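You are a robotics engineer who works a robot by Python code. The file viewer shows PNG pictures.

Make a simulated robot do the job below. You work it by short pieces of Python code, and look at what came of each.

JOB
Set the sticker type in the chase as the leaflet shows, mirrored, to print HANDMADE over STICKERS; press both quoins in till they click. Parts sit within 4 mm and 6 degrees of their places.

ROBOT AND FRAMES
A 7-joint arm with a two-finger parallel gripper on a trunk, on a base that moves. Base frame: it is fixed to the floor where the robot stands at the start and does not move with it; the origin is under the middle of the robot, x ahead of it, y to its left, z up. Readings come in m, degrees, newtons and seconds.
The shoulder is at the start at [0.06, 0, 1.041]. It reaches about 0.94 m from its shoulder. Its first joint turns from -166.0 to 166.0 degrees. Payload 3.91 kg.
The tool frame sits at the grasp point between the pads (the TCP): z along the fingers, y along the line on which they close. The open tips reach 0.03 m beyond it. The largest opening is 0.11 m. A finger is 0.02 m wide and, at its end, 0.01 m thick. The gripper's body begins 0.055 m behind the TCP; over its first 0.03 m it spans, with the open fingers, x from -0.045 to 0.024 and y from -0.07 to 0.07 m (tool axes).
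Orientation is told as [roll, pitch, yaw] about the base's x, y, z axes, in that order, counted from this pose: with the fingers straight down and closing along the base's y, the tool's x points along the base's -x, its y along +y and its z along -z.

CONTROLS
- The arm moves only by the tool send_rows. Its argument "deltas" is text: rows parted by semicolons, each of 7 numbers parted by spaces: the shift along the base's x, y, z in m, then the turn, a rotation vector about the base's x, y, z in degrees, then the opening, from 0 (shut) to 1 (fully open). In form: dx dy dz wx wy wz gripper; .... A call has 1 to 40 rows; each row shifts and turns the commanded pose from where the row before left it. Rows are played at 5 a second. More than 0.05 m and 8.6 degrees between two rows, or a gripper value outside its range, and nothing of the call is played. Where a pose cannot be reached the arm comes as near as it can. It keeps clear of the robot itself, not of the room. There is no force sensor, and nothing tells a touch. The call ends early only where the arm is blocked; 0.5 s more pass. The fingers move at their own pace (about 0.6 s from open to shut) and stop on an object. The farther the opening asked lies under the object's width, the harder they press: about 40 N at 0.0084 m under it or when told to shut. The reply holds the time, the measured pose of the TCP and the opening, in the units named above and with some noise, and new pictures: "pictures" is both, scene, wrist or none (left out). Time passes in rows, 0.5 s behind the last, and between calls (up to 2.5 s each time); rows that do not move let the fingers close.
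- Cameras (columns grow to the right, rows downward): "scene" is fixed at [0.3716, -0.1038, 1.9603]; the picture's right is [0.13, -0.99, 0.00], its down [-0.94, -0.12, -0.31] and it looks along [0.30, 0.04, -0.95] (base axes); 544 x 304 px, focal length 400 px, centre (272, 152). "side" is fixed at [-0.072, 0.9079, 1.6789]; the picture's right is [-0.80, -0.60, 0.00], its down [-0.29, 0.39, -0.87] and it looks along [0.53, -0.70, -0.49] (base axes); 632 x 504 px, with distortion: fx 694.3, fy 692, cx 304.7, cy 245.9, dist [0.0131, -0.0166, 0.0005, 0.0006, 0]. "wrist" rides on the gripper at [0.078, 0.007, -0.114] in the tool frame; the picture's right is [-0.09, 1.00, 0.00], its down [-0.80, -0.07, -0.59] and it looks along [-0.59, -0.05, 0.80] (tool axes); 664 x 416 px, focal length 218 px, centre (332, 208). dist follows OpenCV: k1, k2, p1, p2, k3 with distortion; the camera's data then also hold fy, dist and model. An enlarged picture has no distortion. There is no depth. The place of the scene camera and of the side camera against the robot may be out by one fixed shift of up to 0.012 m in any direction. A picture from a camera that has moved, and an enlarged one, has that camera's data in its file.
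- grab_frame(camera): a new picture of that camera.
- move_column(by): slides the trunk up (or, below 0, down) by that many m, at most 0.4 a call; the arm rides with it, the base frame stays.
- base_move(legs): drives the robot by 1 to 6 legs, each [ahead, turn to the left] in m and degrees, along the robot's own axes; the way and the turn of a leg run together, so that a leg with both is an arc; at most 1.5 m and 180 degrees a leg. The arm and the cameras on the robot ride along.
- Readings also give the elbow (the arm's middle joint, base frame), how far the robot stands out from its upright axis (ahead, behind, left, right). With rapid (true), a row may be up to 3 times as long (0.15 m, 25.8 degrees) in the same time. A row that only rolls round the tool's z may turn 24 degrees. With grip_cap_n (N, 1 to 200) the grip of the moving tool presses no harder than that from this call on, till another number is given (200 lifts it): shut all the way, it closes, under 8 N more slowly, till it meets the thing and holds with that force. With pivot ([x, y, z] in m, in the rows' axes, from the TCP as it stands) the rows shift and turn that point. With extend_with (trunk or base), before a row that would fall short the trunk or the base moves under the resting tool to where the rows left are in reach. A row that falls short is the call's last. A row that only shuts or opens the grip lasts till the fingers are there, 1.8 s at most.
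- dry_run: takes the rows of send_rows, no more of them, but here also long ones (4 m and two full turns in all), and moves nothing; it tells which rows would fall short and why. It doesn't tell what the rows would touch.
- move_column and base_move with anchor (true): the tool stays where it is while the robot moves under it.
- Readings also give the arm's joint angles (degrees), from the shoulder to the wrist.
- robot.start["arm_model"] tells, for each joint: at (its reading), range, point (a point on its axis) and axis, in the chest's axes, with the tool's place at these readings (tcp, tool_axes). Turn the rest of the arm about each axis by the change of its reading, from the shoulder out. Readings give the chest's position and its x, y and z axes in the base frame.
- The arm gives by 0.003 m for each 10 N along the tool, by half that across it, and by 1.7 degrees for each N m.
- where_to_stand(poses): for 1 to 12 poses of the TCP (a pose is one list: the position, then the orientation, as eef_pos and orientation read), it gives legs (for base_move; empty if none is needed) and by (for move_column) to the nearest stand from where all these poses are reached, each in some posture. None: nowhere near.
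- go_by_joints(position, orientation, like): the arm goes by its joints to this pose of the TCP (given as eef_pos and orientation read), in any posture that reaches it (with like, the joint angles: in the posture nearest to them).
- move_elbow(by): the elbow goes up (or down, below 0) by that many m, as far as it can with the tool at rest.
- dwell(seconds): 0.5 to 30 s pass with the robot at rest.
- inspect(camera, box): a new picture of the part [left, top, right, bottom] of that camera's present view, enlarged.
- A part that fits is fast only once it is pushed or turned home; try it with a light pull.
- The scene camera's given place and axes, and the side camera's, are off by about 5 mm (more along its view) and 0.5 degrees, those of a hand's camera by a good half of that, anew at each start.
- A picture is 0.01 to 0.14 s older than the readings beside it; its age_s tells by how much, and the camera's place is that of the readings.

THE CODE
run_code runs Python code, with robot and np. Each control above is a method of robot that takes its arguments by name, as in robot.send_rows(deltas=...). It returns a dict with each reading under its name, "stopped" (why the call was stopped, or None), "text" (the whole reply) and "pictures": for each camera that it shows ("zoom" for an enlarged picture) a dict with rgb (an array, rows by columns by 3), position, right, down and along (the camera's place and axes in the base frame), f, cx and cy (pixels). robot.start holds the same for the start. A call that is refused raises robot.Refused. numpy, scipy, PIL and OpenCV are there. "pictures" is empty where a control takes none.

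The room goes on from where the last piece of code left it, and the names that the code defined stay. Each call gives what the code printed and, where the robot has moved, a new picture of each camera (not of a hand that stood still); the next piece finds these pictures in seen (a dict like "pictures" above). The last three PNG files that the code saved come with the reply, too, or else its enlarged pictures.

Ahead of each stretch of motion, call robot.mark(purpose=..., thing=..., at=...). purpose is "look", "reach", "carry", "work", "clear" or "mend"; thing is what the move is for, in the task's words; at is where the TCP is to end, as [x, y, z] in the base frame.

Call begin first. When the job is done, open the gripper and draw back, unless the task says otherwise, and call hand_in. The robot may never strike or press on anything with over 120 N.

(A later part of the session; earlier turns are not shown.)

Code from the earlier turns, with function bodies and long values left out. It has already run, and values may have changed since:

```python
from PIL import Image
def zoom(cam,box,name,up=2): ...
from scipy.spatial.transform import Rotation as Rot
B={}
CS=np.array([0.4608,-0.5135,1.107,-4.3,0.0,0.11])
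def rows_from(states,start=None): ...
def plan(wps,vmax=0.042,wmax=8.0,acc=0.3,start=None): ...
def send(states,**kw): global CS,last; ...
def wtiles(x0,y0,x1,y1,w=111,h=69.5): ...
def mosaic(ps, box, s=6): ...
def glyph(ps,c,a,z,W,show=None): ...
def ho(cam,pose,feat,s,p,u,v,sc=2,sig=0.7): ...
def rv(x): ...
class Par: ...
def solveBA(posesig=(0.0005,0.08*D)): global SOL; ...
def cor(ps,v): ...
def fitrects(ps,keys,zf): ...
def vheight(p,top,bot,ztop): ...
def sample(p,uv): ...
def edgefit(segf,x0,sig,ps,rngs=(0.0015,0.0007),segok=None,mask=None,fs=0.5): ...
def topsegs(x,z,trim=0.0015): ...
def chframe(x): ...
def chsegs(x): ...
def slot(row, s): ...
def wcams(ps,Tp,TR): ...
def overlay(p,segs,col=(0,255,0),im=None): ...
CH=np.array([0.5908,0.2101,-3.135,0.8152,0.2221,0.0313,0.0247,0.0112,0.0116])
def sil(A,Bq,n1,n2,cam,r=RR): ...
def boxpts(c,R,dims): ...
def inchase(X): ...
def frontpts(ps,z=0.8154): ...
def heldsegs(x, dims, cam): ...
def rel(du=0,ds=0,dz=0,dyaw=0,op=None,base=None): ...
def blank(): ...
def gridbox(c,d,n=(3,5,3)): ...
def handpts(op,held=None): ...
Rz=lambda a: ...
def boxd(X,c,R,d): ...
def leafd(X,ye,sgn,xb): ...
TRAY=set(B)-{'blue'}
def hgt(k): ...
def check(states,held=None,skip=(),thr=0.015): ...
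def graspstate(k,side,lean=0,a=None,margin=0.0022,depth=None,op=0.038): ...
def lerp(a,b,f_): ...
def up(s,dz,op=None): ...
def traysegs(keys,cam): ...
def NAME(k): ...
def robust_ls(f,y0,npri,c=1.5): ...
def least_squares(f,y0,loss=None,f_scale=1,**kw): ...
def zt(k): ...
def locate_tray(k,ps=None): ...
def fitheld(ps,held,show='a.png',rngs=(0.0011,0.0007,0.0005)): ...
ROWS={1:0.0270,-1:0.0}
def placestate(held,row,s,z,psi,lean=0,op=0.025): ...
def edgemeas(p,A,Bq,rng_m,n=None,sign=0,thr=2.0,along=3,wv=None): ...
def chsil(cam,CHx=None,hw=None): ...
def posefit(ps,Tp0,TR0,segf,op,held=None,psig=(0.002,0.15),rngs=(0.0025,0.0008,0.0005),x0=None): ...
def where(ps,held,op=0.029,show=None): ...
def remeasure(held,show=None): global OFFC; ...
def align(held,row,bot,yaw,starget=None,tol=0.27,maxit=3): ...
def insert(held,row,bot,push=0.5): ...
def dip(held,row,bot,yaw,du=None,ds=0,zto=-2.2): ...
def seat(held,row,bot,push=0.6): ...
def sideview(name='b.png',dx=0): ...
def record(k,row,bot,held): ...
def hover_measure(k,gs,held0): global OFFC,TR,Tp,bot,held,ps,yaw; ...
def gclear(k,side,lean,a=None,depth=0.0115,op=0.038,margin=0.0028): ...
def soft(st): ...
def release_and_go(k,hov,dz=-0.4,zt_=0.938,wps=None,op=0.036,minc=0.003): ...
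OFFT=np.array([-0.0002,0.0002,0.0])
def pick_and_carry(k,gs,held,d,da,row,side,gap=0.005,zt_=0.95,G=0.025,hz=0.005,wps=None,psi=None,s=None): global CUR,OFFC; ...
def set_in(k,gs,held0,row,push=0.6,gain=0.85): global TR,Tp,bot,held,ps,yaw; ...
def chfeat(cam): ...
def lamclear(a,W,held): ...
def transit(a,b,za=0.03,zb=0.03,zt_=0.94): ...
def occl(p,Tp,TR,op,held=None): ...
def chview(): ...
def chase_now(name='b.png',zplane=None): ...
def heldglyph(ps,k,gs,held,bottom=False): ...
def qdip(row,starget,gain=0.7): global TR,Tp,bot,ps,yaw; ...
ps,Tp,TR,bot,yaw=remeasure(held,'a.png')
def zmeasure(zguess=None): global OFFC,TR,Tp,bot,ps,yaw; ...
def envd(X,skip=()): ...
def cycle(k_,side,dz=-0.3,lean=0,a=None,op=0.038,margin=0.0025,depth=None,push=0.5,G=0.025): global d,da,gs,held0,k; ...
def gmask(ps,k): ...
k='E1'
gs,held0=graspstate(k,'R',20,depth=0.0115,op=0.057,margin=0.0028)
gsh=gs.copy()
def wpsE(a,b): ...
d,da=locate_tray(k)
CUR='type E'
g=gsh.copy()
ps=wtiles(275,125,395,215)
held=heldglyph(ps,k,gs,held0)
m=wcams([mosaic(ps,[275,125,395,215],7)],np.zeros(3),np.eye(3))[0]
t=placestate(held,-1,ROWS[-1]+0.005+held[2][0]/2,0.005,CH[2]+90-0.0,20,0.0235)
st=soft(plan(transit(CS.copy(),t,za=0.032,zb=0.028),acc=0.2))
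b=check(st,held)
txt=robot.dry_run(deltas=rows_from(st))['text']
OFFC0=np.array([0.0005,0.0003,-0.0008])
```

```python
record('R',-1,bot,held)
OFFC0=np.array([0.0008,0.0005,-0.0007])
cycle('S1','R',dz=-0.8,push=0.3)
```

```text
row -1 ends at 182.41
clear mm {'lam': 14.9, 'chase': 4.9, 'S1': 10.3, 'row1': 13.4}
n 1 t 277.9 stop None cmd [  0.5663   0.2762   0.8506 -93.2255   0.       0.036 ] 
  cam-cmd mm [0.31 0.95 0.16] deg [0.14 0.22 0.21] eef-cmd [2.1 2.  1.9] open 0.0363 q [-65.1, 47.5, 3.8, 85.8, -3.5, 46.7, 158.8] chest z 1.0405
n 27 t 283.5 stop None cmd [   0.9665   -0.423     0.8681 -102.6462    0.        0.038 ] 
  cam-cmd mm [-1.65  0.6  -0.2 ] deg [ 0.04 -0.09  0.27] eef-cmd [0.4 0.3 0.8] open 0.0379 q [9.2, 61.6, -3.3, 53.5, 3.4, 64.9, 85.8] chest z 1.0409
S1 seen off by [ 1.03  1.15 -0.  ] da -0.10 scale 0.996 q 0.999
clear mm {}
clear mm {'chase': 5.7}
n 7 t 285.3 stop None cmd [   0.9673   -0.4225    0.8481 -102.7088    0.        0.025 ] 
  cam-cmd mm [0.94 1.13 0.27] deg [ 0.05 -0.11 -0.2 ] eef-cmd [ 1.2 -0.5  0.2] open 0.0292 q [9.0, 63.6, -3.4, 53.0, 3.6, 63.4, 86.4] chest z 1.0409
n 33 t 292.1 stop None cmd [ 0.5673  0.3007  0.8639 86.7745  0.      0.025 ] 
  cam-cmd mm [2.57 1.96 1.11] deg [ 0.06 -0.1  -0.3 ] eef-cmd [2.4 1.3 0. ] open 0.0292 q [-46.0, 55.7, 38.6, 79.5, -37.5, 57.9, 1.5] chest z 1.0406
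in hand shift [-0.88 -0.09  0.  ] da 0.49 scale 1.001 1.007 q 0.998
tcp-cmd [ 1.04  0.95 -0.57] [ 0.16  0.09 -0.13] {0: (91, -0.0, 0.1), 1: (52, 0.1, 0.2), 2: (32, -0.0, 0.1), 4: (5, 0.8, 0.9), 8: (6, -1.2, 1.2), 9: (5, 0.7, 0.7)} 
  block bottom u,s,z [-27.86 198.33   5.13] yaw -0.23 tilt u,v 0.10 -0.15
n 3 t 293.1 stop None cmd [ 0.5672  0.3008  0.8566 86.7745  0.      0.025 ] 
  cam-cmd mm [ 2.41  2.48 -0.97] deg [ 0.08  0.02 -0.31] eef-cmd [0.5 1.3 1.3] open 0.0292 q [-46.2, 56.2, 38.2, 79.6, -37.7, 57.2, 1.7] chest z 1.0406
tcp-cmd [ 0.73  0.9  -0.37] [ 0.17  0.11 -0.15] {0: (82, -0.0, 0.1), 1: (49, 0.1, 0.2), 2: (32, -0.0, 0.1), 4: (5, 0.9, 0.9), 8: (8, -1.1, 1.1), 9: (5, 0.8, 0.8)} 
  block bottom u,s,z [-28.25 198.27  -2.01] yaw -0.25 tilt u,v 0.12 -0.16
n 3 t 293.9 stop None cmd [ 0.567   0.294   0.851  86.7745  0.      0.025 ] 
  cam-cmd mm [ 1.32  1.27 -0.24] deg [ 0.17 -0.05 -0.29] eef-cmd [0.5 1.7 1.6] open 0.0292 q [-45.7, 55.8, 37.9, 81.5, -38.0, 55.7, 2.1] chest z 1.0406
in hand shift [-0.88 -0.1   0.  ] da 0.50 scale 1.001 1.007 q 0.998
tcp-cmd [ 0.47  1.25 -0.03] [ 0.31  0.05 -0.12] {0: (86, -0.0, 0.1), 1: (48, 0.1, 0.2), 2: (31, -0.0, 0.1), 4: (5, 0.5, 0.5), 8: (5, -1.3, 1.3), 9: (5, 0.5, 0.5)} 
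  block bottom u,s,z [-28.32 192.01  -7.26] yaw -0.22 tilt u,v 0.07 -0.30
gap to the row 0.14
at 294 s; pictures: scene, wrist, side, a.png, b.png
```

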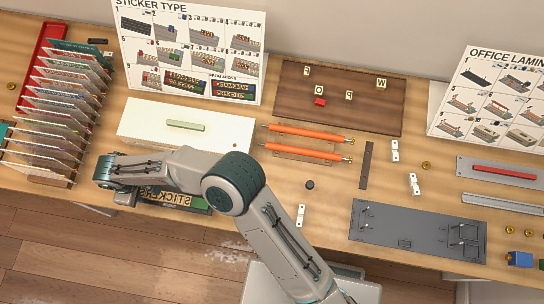

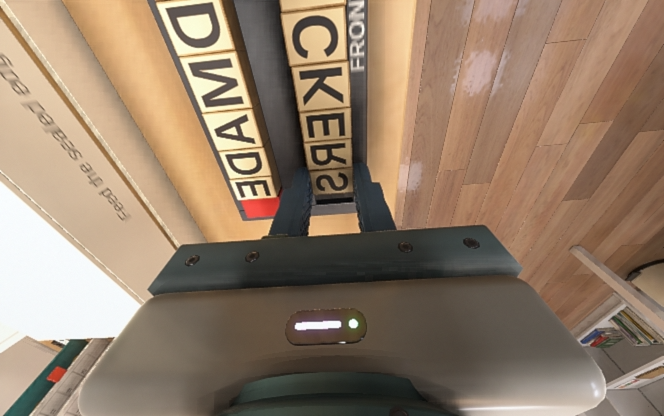

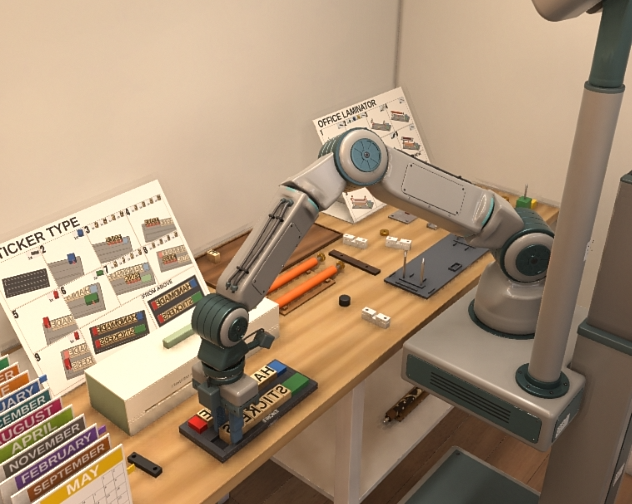

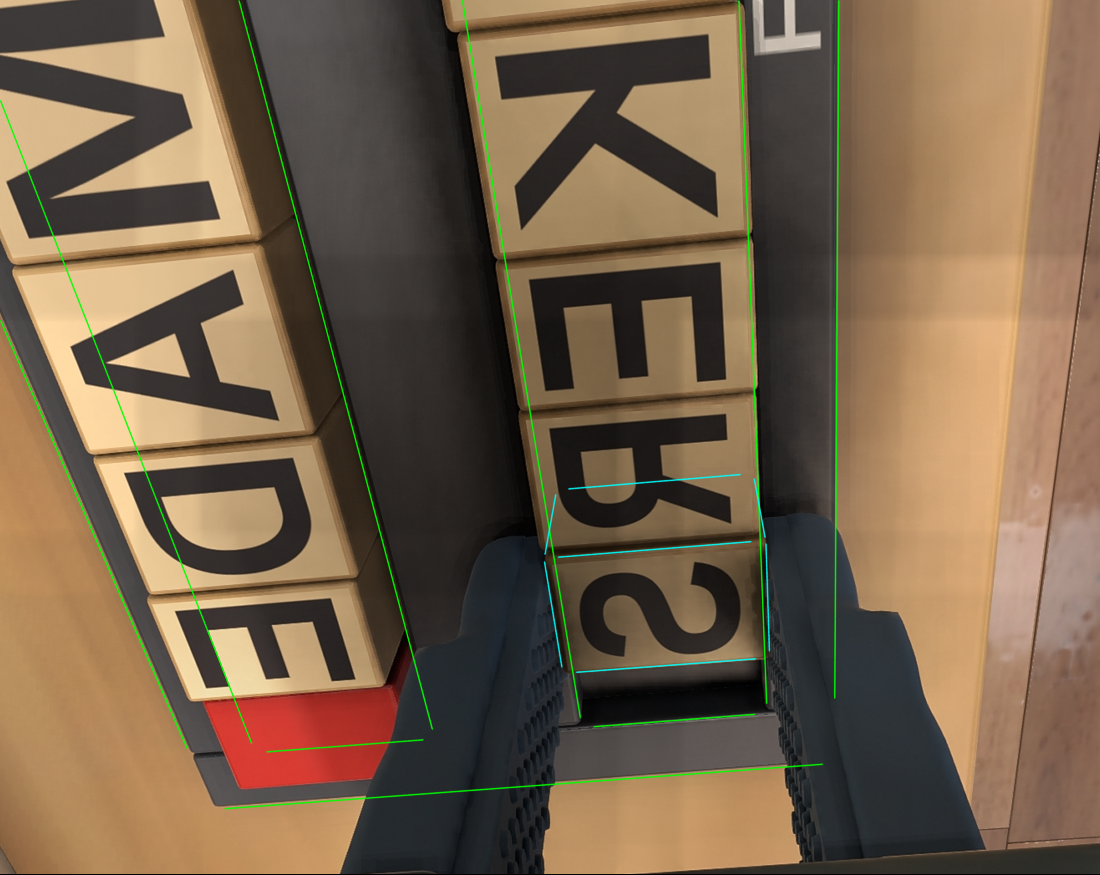

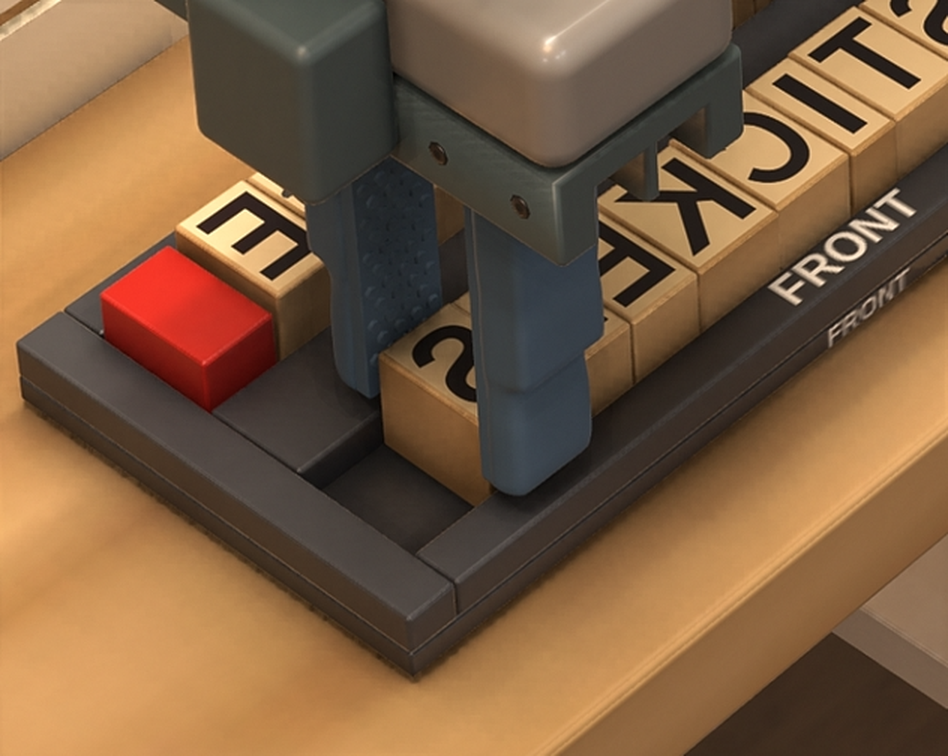

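```python
record('S1',-1,bot,held)
print(ROWS)
k='Q2'
for a_ in (B['Q2']['a']-180,B['Q2']['a']):
  for side in 'RL':
    gs,held0=graspstate(k,side,0,a=a_,depth=0.0075,margin=0.0022)
    print(a_,side,gs,held0[0])
gs,held0=graspstate(k,'R',0,a=B['Q2']['a']-180,depth=0.0075,margin=0.0022)
print(check([up(gs,0.02),up(gs,0.01),gs],skip=(k,)))
print({n:(B[n]['c'],B[n]['a'],B[n]['W']) for n in TRAY})
zoom('scene',[230,20,370,110],'a.png')
```

```text
row -1 ends at 201.47
{1: np.float64(0.22221446349318838), -1: np.float64(0.20146530725429185)}
-99.22177265016884 R [ 0.9197 -0.1838  0.847  -9.2218  0.      0.038 ] [ 0.0031 -0.      0.032 ]
-99.22177265016884 L [  0.9197  -0.1838   0.847  170.7782   0.       0.038 ] [-0.0031  0.      0.032 ]
80.77822734983116 R [  0.9135  -0.1828   0.847  170.7782   0.       0.038 ] [ 0.0031 -0.      0.032 ]
80.77822734983116 L [ 0.9135 -0.1828  0.847  -9.2218  0.      0.038 ] [-0.0031  0.      0.032 ]
clear mm {'lam': -39.0, 'rollers': -7.0, 'chase': 9.3, 'O': 4.8, 'row1': -3.2}
{'wall': 0.09648272572382256, 'lam': -0.03899544406014573, 'handle': 0.032313496913618164, 'leaf': 0.058569042422807166, 'leaf2': 0.27580824064713844, 'rollers': -0.006996735118914504, 'chase': 0.009287623239205773, 'O': 0.004811210686818074, 'F': 0.06665520425074682, 'W': 0.14207636214877825, 'P': 0.043412393357582124, 'rack': 0.21923314381694103, 'row1': -0.0032273452029439546}
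{'O': (array([ 0.952 , -0.1747]), np.float64(-2.78289224896961), np.float64(0.023914197646996833)), 'F': (array([ 1.0145, -0.1312]), np.float64(-2.8932209874090926), np.float64(0.01707694855249521)), 'Q2': (array([ 0.9166, -0.1833]), np.float64(80.77822734983116), np.float64(0.01812730258668784)), 'W': (array([ 1.0015, -0.3658]), np.float64(-2.9502278765141403), np.float64(0.02860087618756712)), 'P': (array([ 0.9468, -0.2686]), np.float64(-2.885658975415802), np.float64(0.018299207645269155))}
at 294 s; pictures: a.png
```

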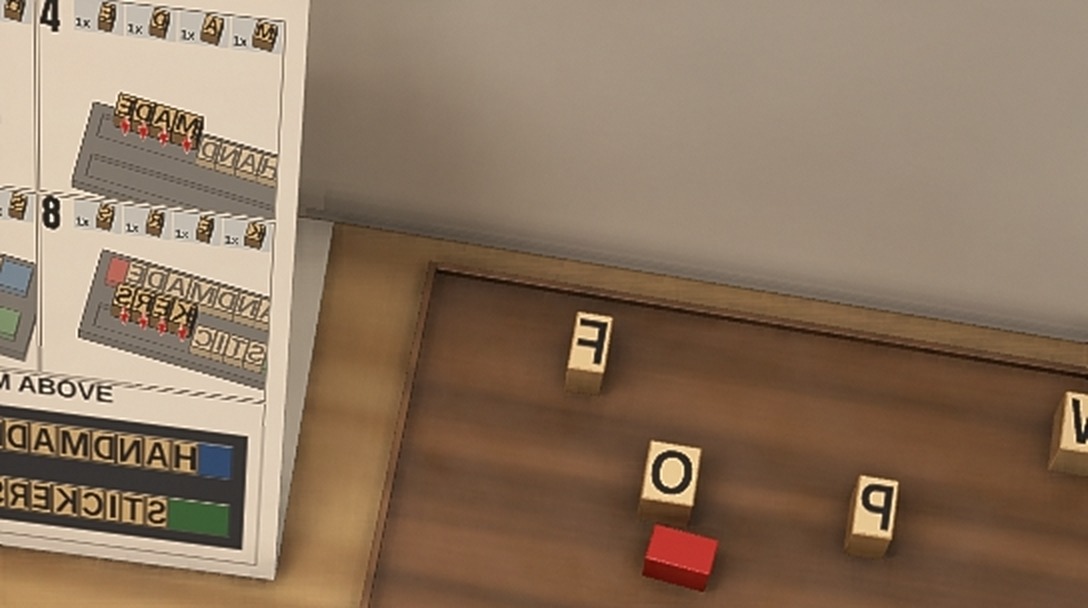

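```python
k='Q2';gs,held0=graspstate(k,'R',0,a=B['Q2']['a']-180,depth=0.0075,margin=0.0022)
release_and_go(k,up(gs,0.02),dz=-0.7); d,da=locate_tray(k); chase_now()
print(CS,last['eef_pos'])
```

```text
clear mm {'chase': 4.6, 'O': 9.7, 'Q2': 13.1, 'row1': 13.6}
n 1 t 294.5 stop None cmd [ 0.567   0.294   0.8503 86.7745  0.      0.036 ] 
  cam-cmd mm [ 0.85  1.18 -0.77] deg [ 0.2  -0.14 -0.11] eef-cmd [0.9 1.4 0.7] open 0.036 q [-45.7, 55.9, 37.9, 81.6, -38.1, 55.5, 2.1] chest z 1.0406
n 22 t 299.1 stop None cmd [ 0.9197 -0.1838  0.867  -9.2218  0.      0.038 ] 
  cam-cmd mm [1.51 0.02 0.07] deg [ 0.04  0.08 -0.07] eef-cmd [ 0.2  1.1 -0.2] open 0.0373 q [-0.1, 51.9, 17.2, 76.2, -16.5, 54.6, 25.7] chest z 1.0409
Q2 seen off by [-0.24 -0.65  0.  ] da -0.43 scale 1.010 q 0.170
chase moved [array([-0.06,  0.53,  0.01]), array([ 0.13, -0.58,  0.05])]
[ 0.9197 -0.1838  0.867  -9.2218  0.      0.038 ] [0.9199, -0.1827, 0.8668]
at 299 s; pictures: scene, wrist, side, a.png, b.png
```

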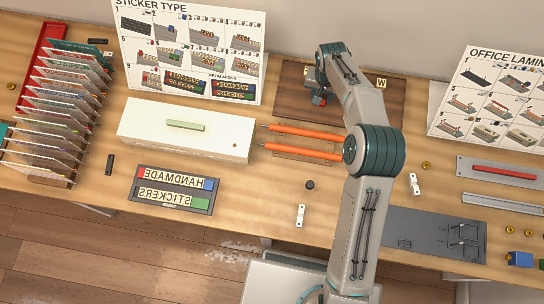

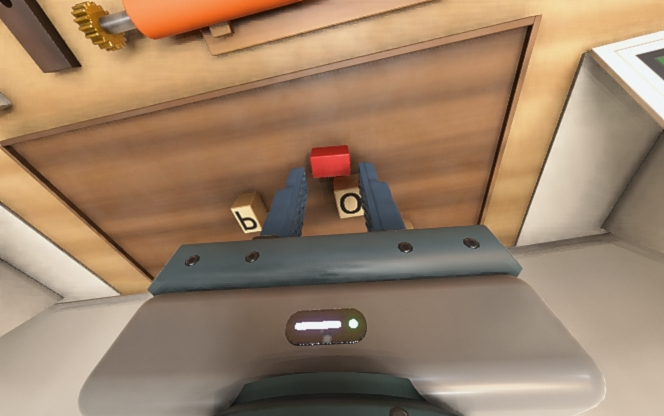

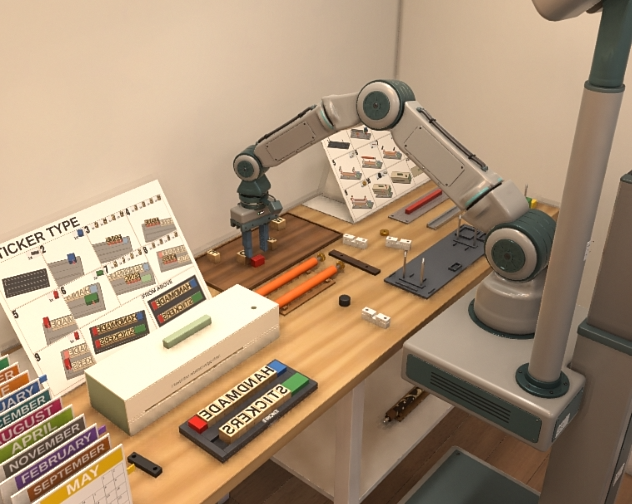

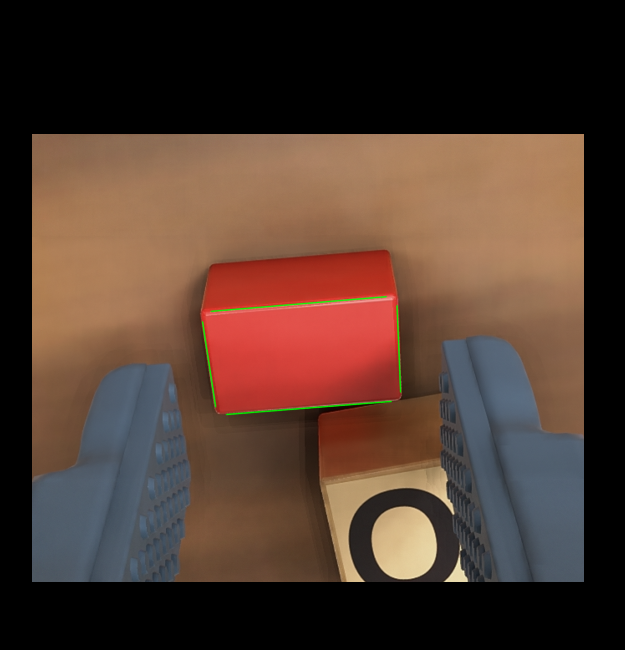

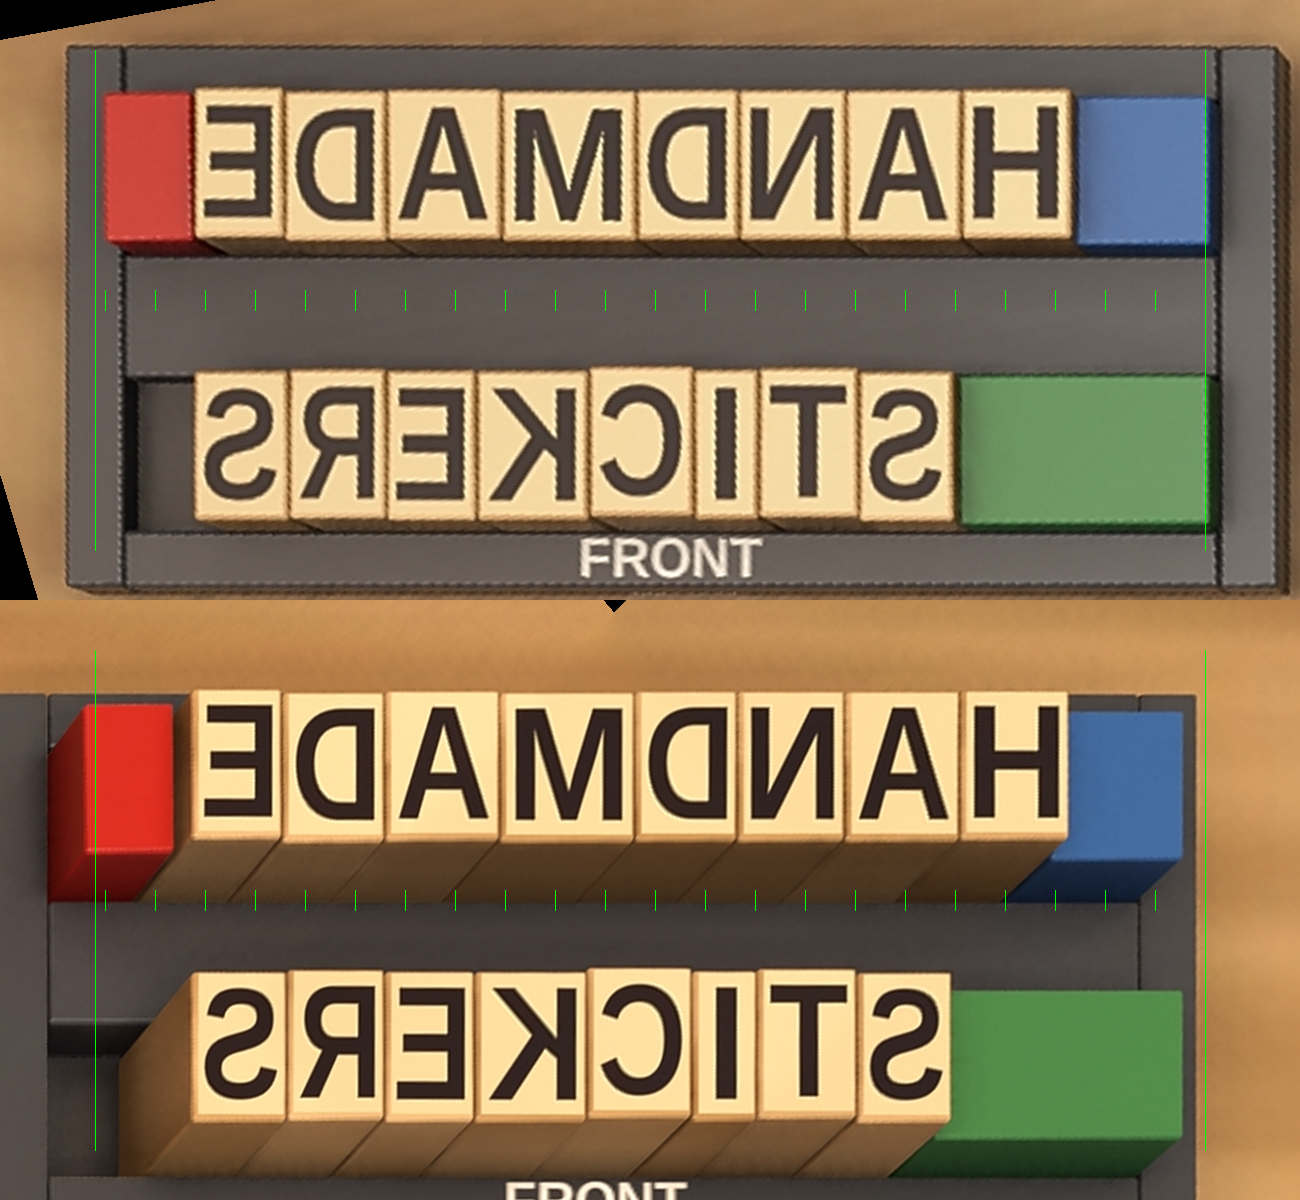

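```python
OFFC0=np.array([0.0008,0.0005,-0.0007])
pick_and_carry(k,gs,held0,d*0.5,0,-1,'R',G=0.020,s=0.2145,hz=0.006);hover_measure(k,gs,held0);sideview()
print(bot,yaw,held)
```

```text
clear mm {'O': 4.7}
clear mm {'chase': 6.7, 'O': 4.6}
n 7 t 300.9 stop None cmd [ 0.9197 -0.1843  0.847  -9.2218  0.      0.02  ] 
  cam-cmd mm [0.06 0.15 0.23] deg [-0.08  0.22 -0.04] eef-cmd [ 0.8 -0.2  1.9] open 0.0291 q [-0.4, 53.6, 16.7, 76.4, -16.9, 52.6, 25.8] chest z 1.0409
n 23 t 305.7 stop None cmd [ 0.5683  0.3184  0.8639 86.7745  0.      0.02  ] 
  cam-cmd mm [-0.01  1.94  0.8 ] deg [ 0.25  0.18 -0.26] eef-cmd [-0.4  0.6  0.2] open 0.0291 q [-47.6, 57.7, 38.8, 75.1, -37.4, 59.9, 1.0] chest z 1.0403
in hand shift [-0.33 -0.05  0.24] mad 0.22 n 42
tcp-cmd [-0.04 -0.03 -0.78] [ 0.31  0.13 -0.24] {0: (76, -0.0, 0.1), 1: (53, 0.1, 0.1), 2: (16, -0.2, 0.2), 8: (5, -0.8, 0.8), 9: (5, 1.4, 1.4)} 
  block bottom u,s,z [-28.93 214.47   5.67] yaw -0.34 tilt u,v 0.15 -0.30
[-28.9259 214.4658   5.6739] -0.3422003942927741 (array([ 0.0028, -0.    ,  0.0322]), array([[ 1., -0.,  0.],
       [-0.,  1.,  0.],
       [ 0.,  0.,  1.]]), array([0.0181, 0.03  , 0.019 ]))
at 306 s; pictures: scene, wrist, side, a.png, b.png
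```

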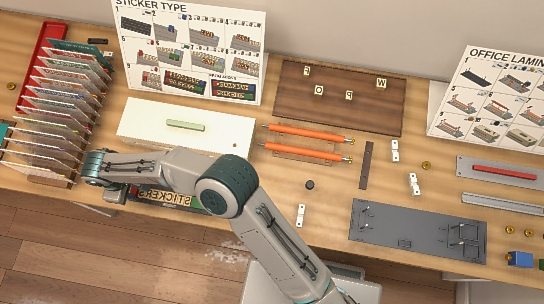

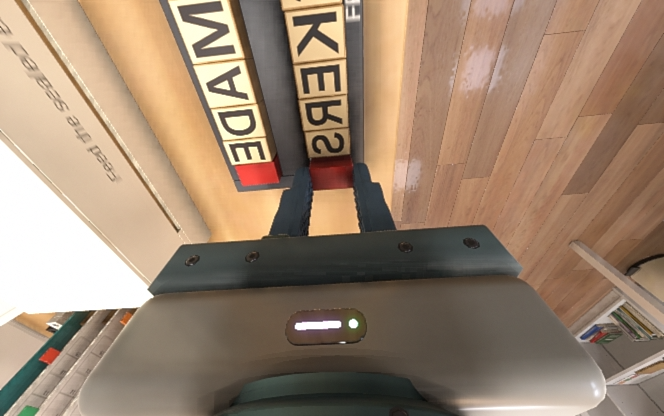

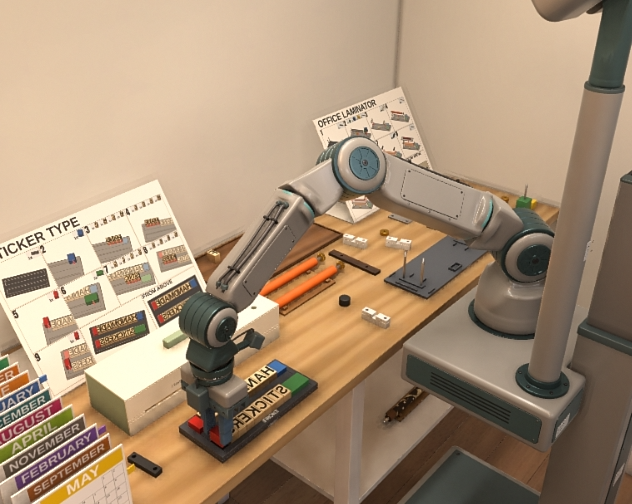

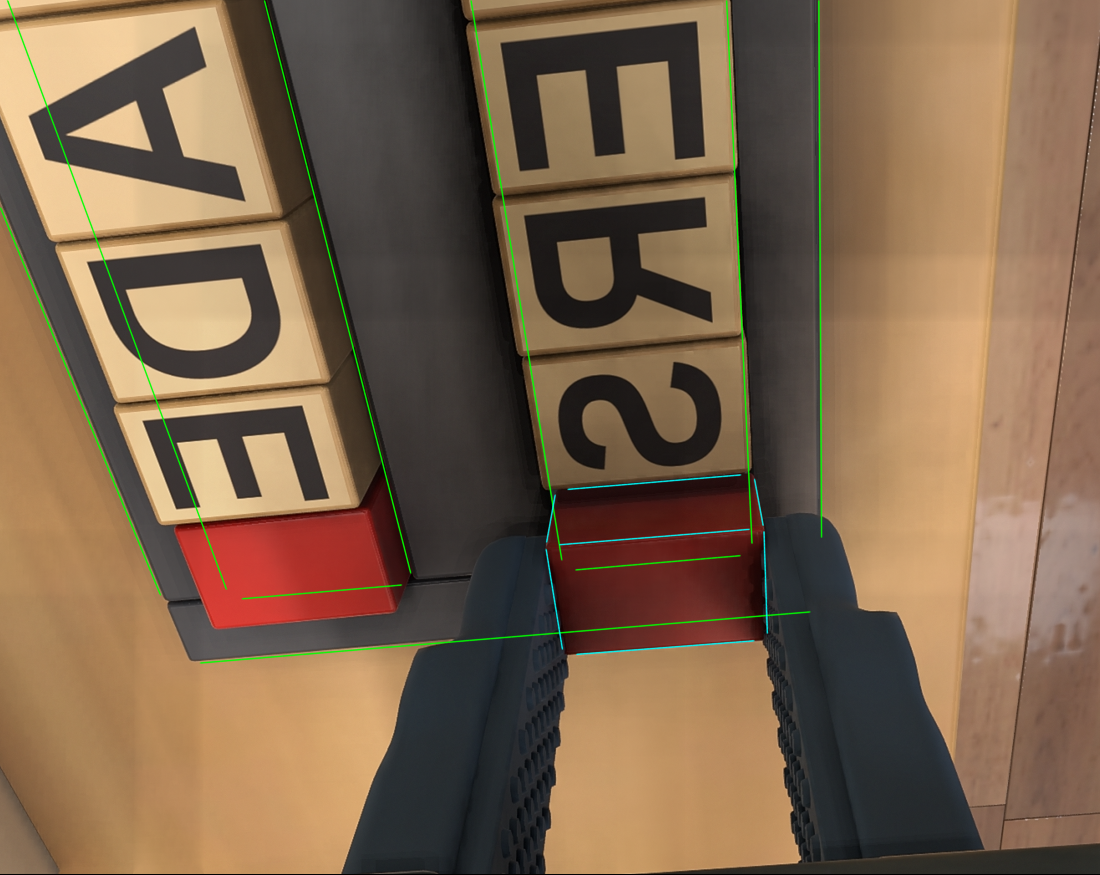

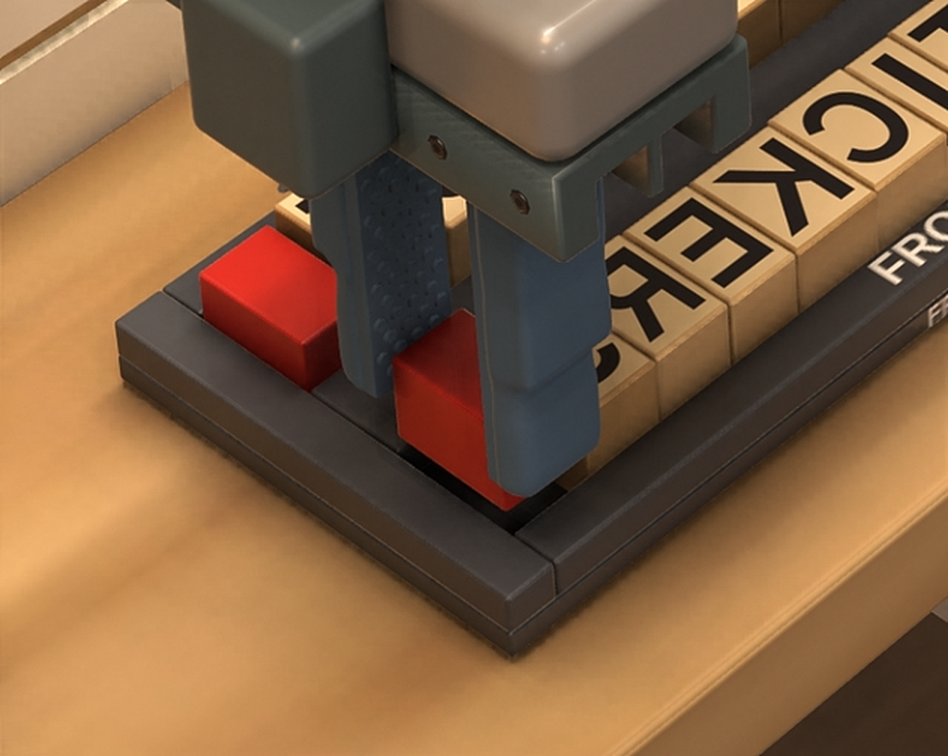

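```python
robot.mark(purpose='carry',thing='quoin',at=list(map(float,rel(0.7,-2.5,-8)[:3])))
qdip(-1,212.0,gain=0.7)
```

```text
n 4 t 306.8 stop None cmd [ 0.5688  0.316   0.856  86.7745  0.      0.02  ] 
  cam-cmd mm [ 1.31  0.74 -0.08] deg [ 0.21  0.17 -0.35] eef-cmd [1.  0.1 0.8] open 0.0291 q [-47.5, 58.1, 38.4, 75.7, -37.7, 58.9, 1.1] chest z 1.0403
tcp-cmd [ 0.71  0.22 -0.97] [ 0.32  0.11 -0.27] {0: (69, -0.0, 0.1), 1: (51, 0.1, 0.2), 2: (15, -0.2, 0.2), 8: (5, -0.8, 0.8), 9: (5, 1.4, 1.4)} 
  block bottom u,s,z [-27.54 212.31  -2.4 ] yaw -0.37 tilt u,v 0.13 -0.31
at 307 s; pictures: scene, wrist, side, a.png, b.png
```

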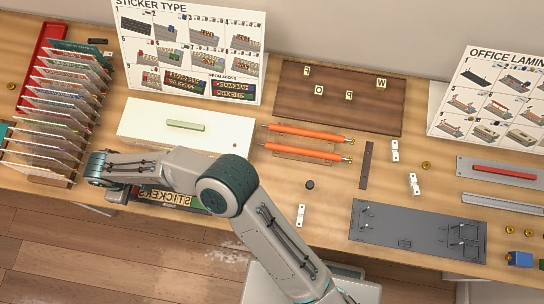

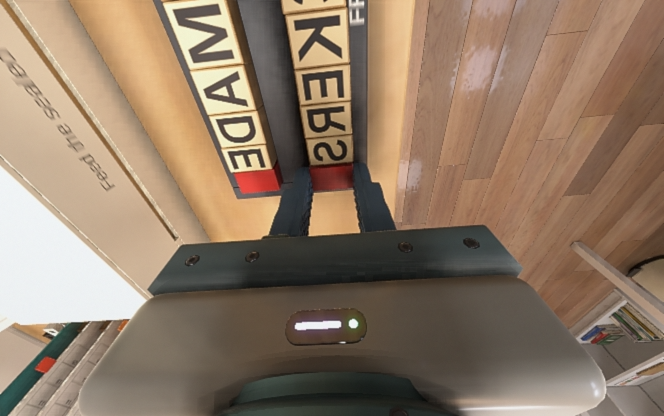

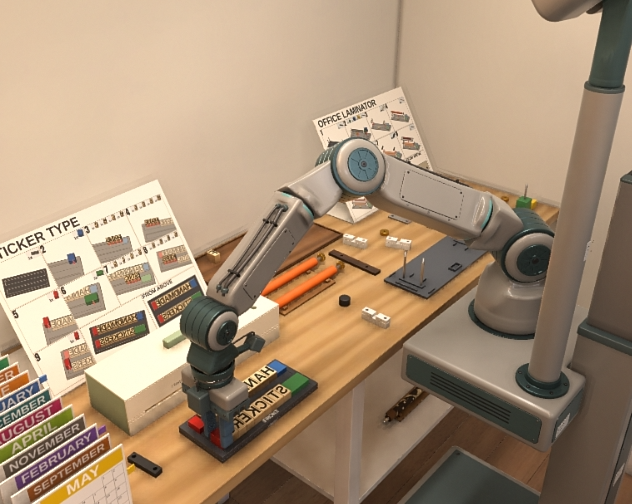

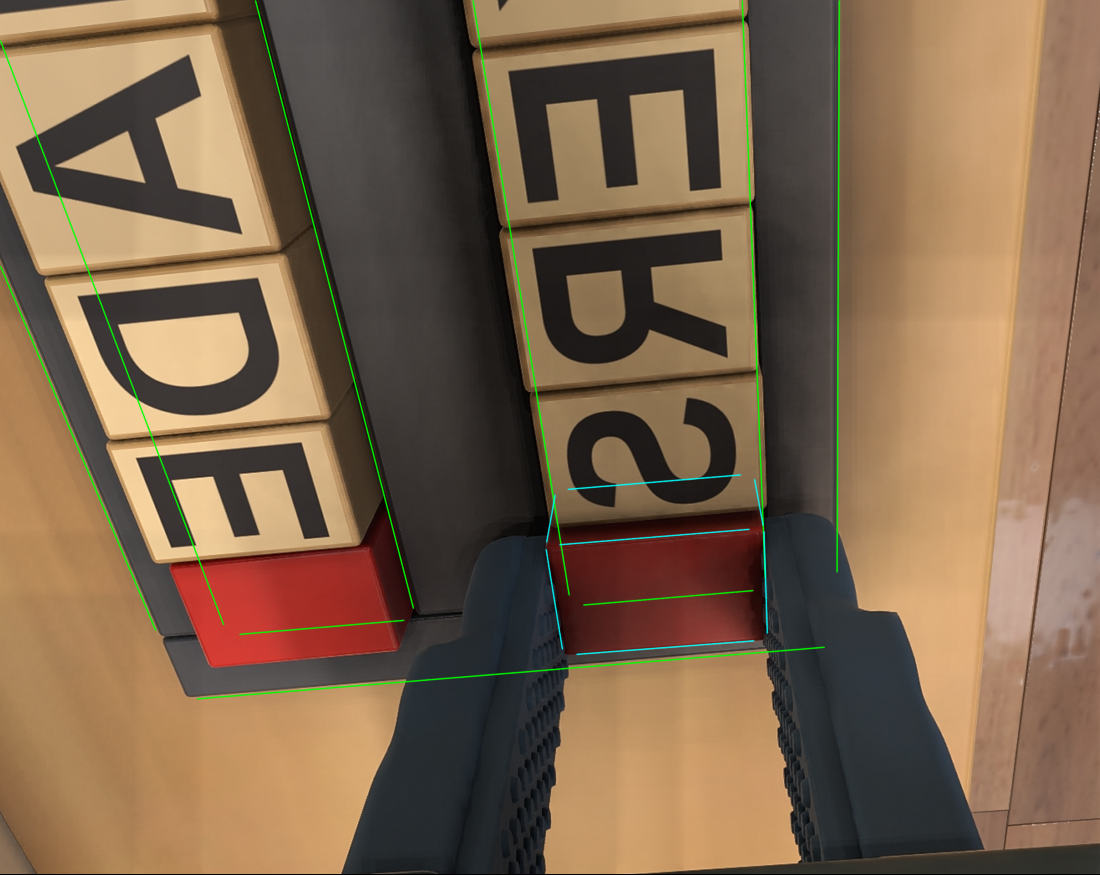

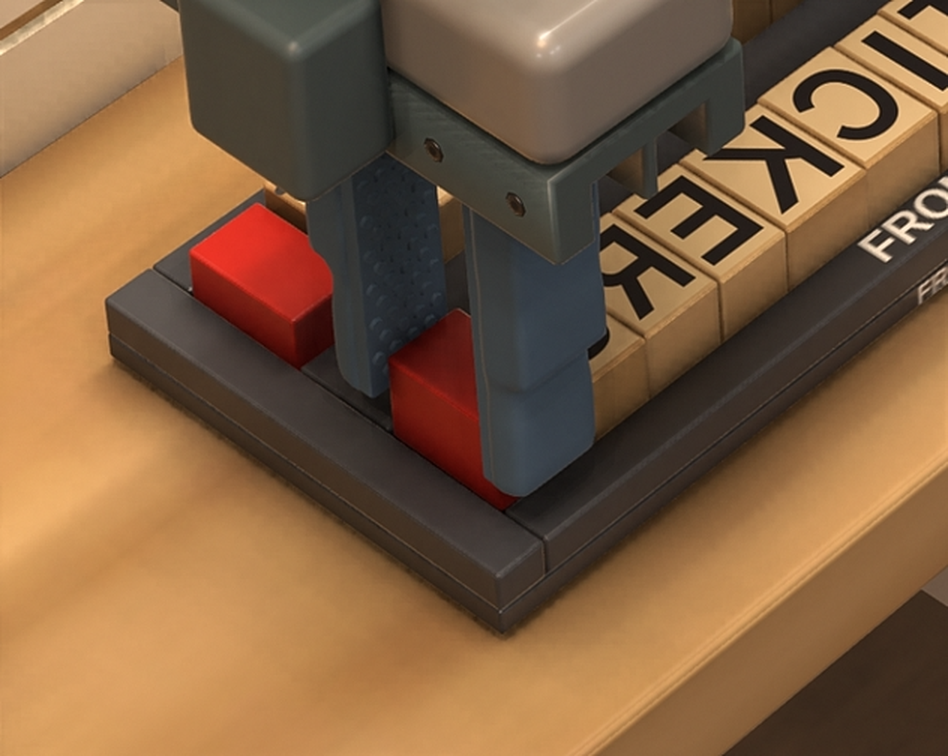

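```python
robot.mark(purpose='work',thing='quoin',at=list(map(float,rel(-0.4,0,-7)[:3])))
send([rel(-0.3,0,-2.5),rel(-0.4,0,-5),rel(-0.4,0,-7.3),rel(-0.4,0,-10.3),rel(-0.4,0,-13.3),rel(-0.4,0,-15.3),rel(-0.4,0,-15.3)])
zmeasure(-0.0066);sideview()
```

```text
n 7 t 308.3 stop None cmd [ 0.5684  0.316   0.8407 86.7745  0.      0.02  ] 
  cam-cmd mm [2.39 2.26 7.  ] deg [-0.06 -0.02 -0.41] eef-cmd [1.4 2.1 9.4] open 0.0291 q [-48.1, 59.0, 37.8, 75.0, -38.0, 58.8, 1.3] chest z 1.0396
tcp-cmd [0.78 1.1  7.69] [ 0.06  0.06 -0.29] {0: (62, 0.0, 0.1), 1: (48, 0.0, 0.1), 2: (35, -0.0, 0.1), 8: (5, -0.8, 0.8), 9: (4, 1.4, 1.4)} 
  block bottom u,s,z [-27.86 213.    -9.02] yaw -0.39 tilt u,v 0.06 -0.06
at 308 s; pictures: scene, wrist, side, a.png, b.png
```

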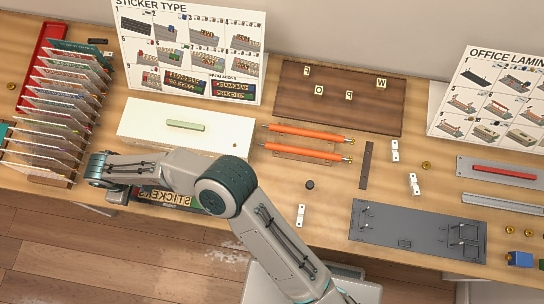

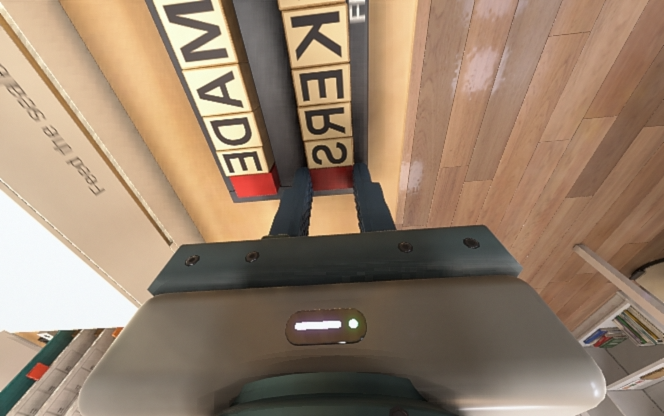

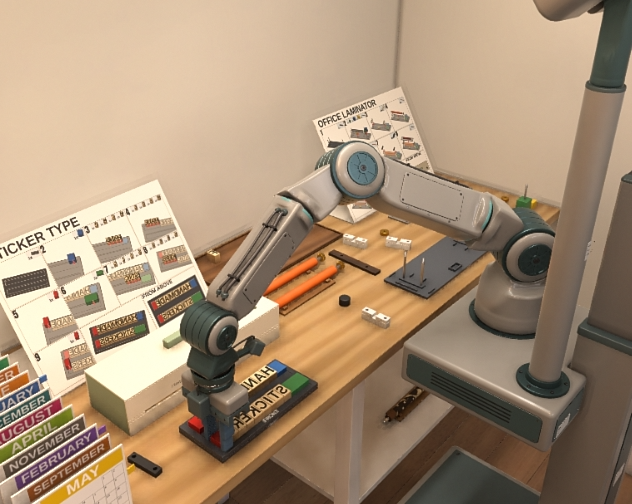

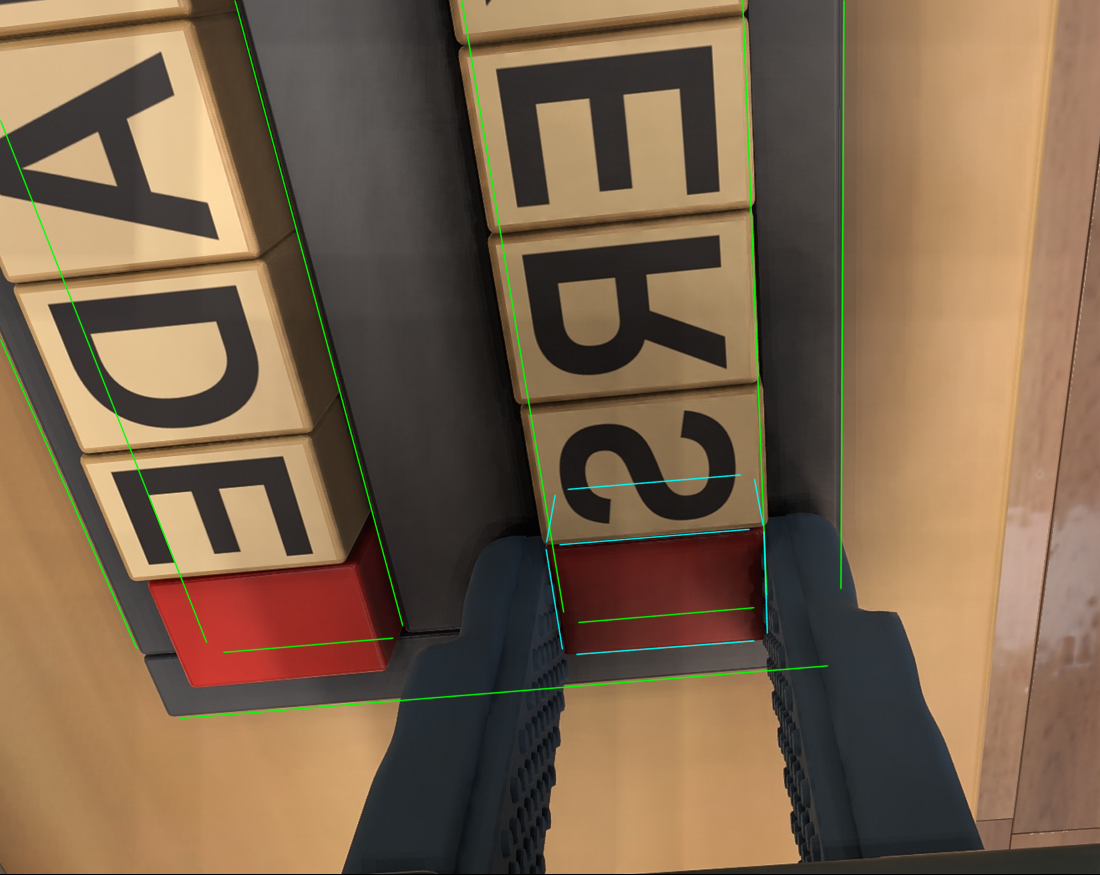

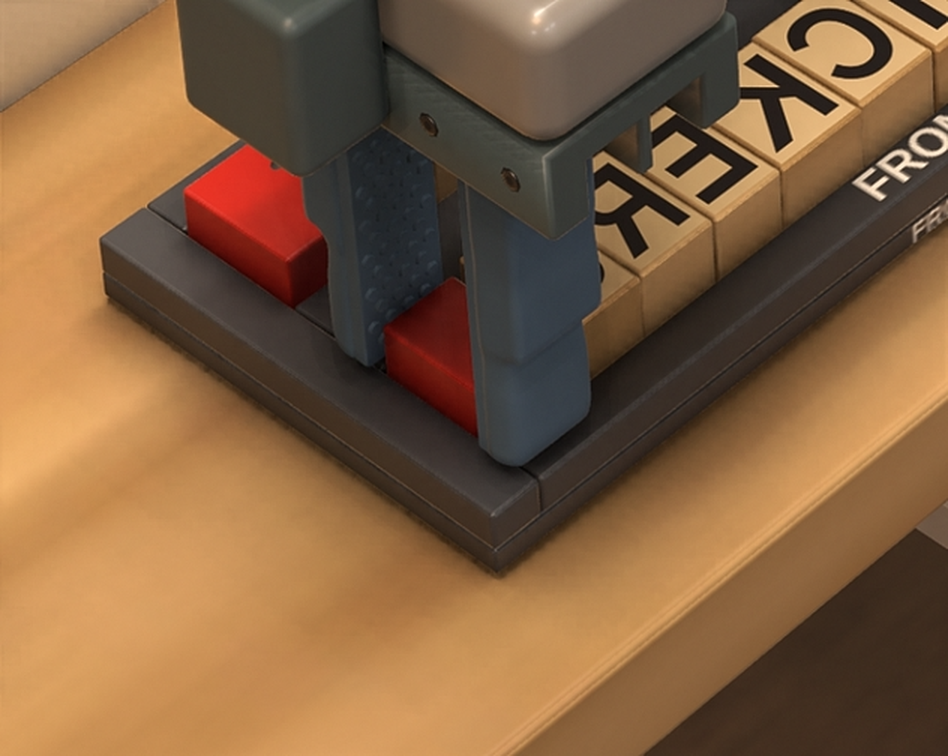

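```python
robot.mark(purpose='work',thing='quoin',at=list(map(float,rel(0,0,10.6)[:3])))
send([rel(0,0,3.5),rel(0,0,7),rel(0,0,9.3),rel(0,0,10.7),rel(0,0,10.7)])
zmeasure(0.0008);sideview()
```

```text
n 5 t 309.4 stop None cmd [ 0.5684  0.316   0.8514 86.7745  0.      0.02  ] 
  cam-cmd mm [ 2.45  2.21 -3.68] deg [-0.04  0.03 -0.39] eef-cmd [ 1.4  2.1 -1.3] open 0.0291 q [-47.9, 58.6, 37.8, 75.6, -37.8, 58.5, 1.3] chest z 1.0405
tcp-cmd [ 0.81  1.08 -3.01] [ 0.08  0.1  -0.27] {0: (64, -0.0, 0.1), 1: (48, 0.0, 0.1), 2: (35, -0.1, 0.1), 8: (5, -0.8, 0.8), 9: (4, 1.5, 1.5)} 
  block bottom u,s,z [-27.86 213.    -9.02] yaw -0.37 tilt u,v 0.11 -0.08
at 309 s; pictures: scene, wrist, side, a.png, b.png
```

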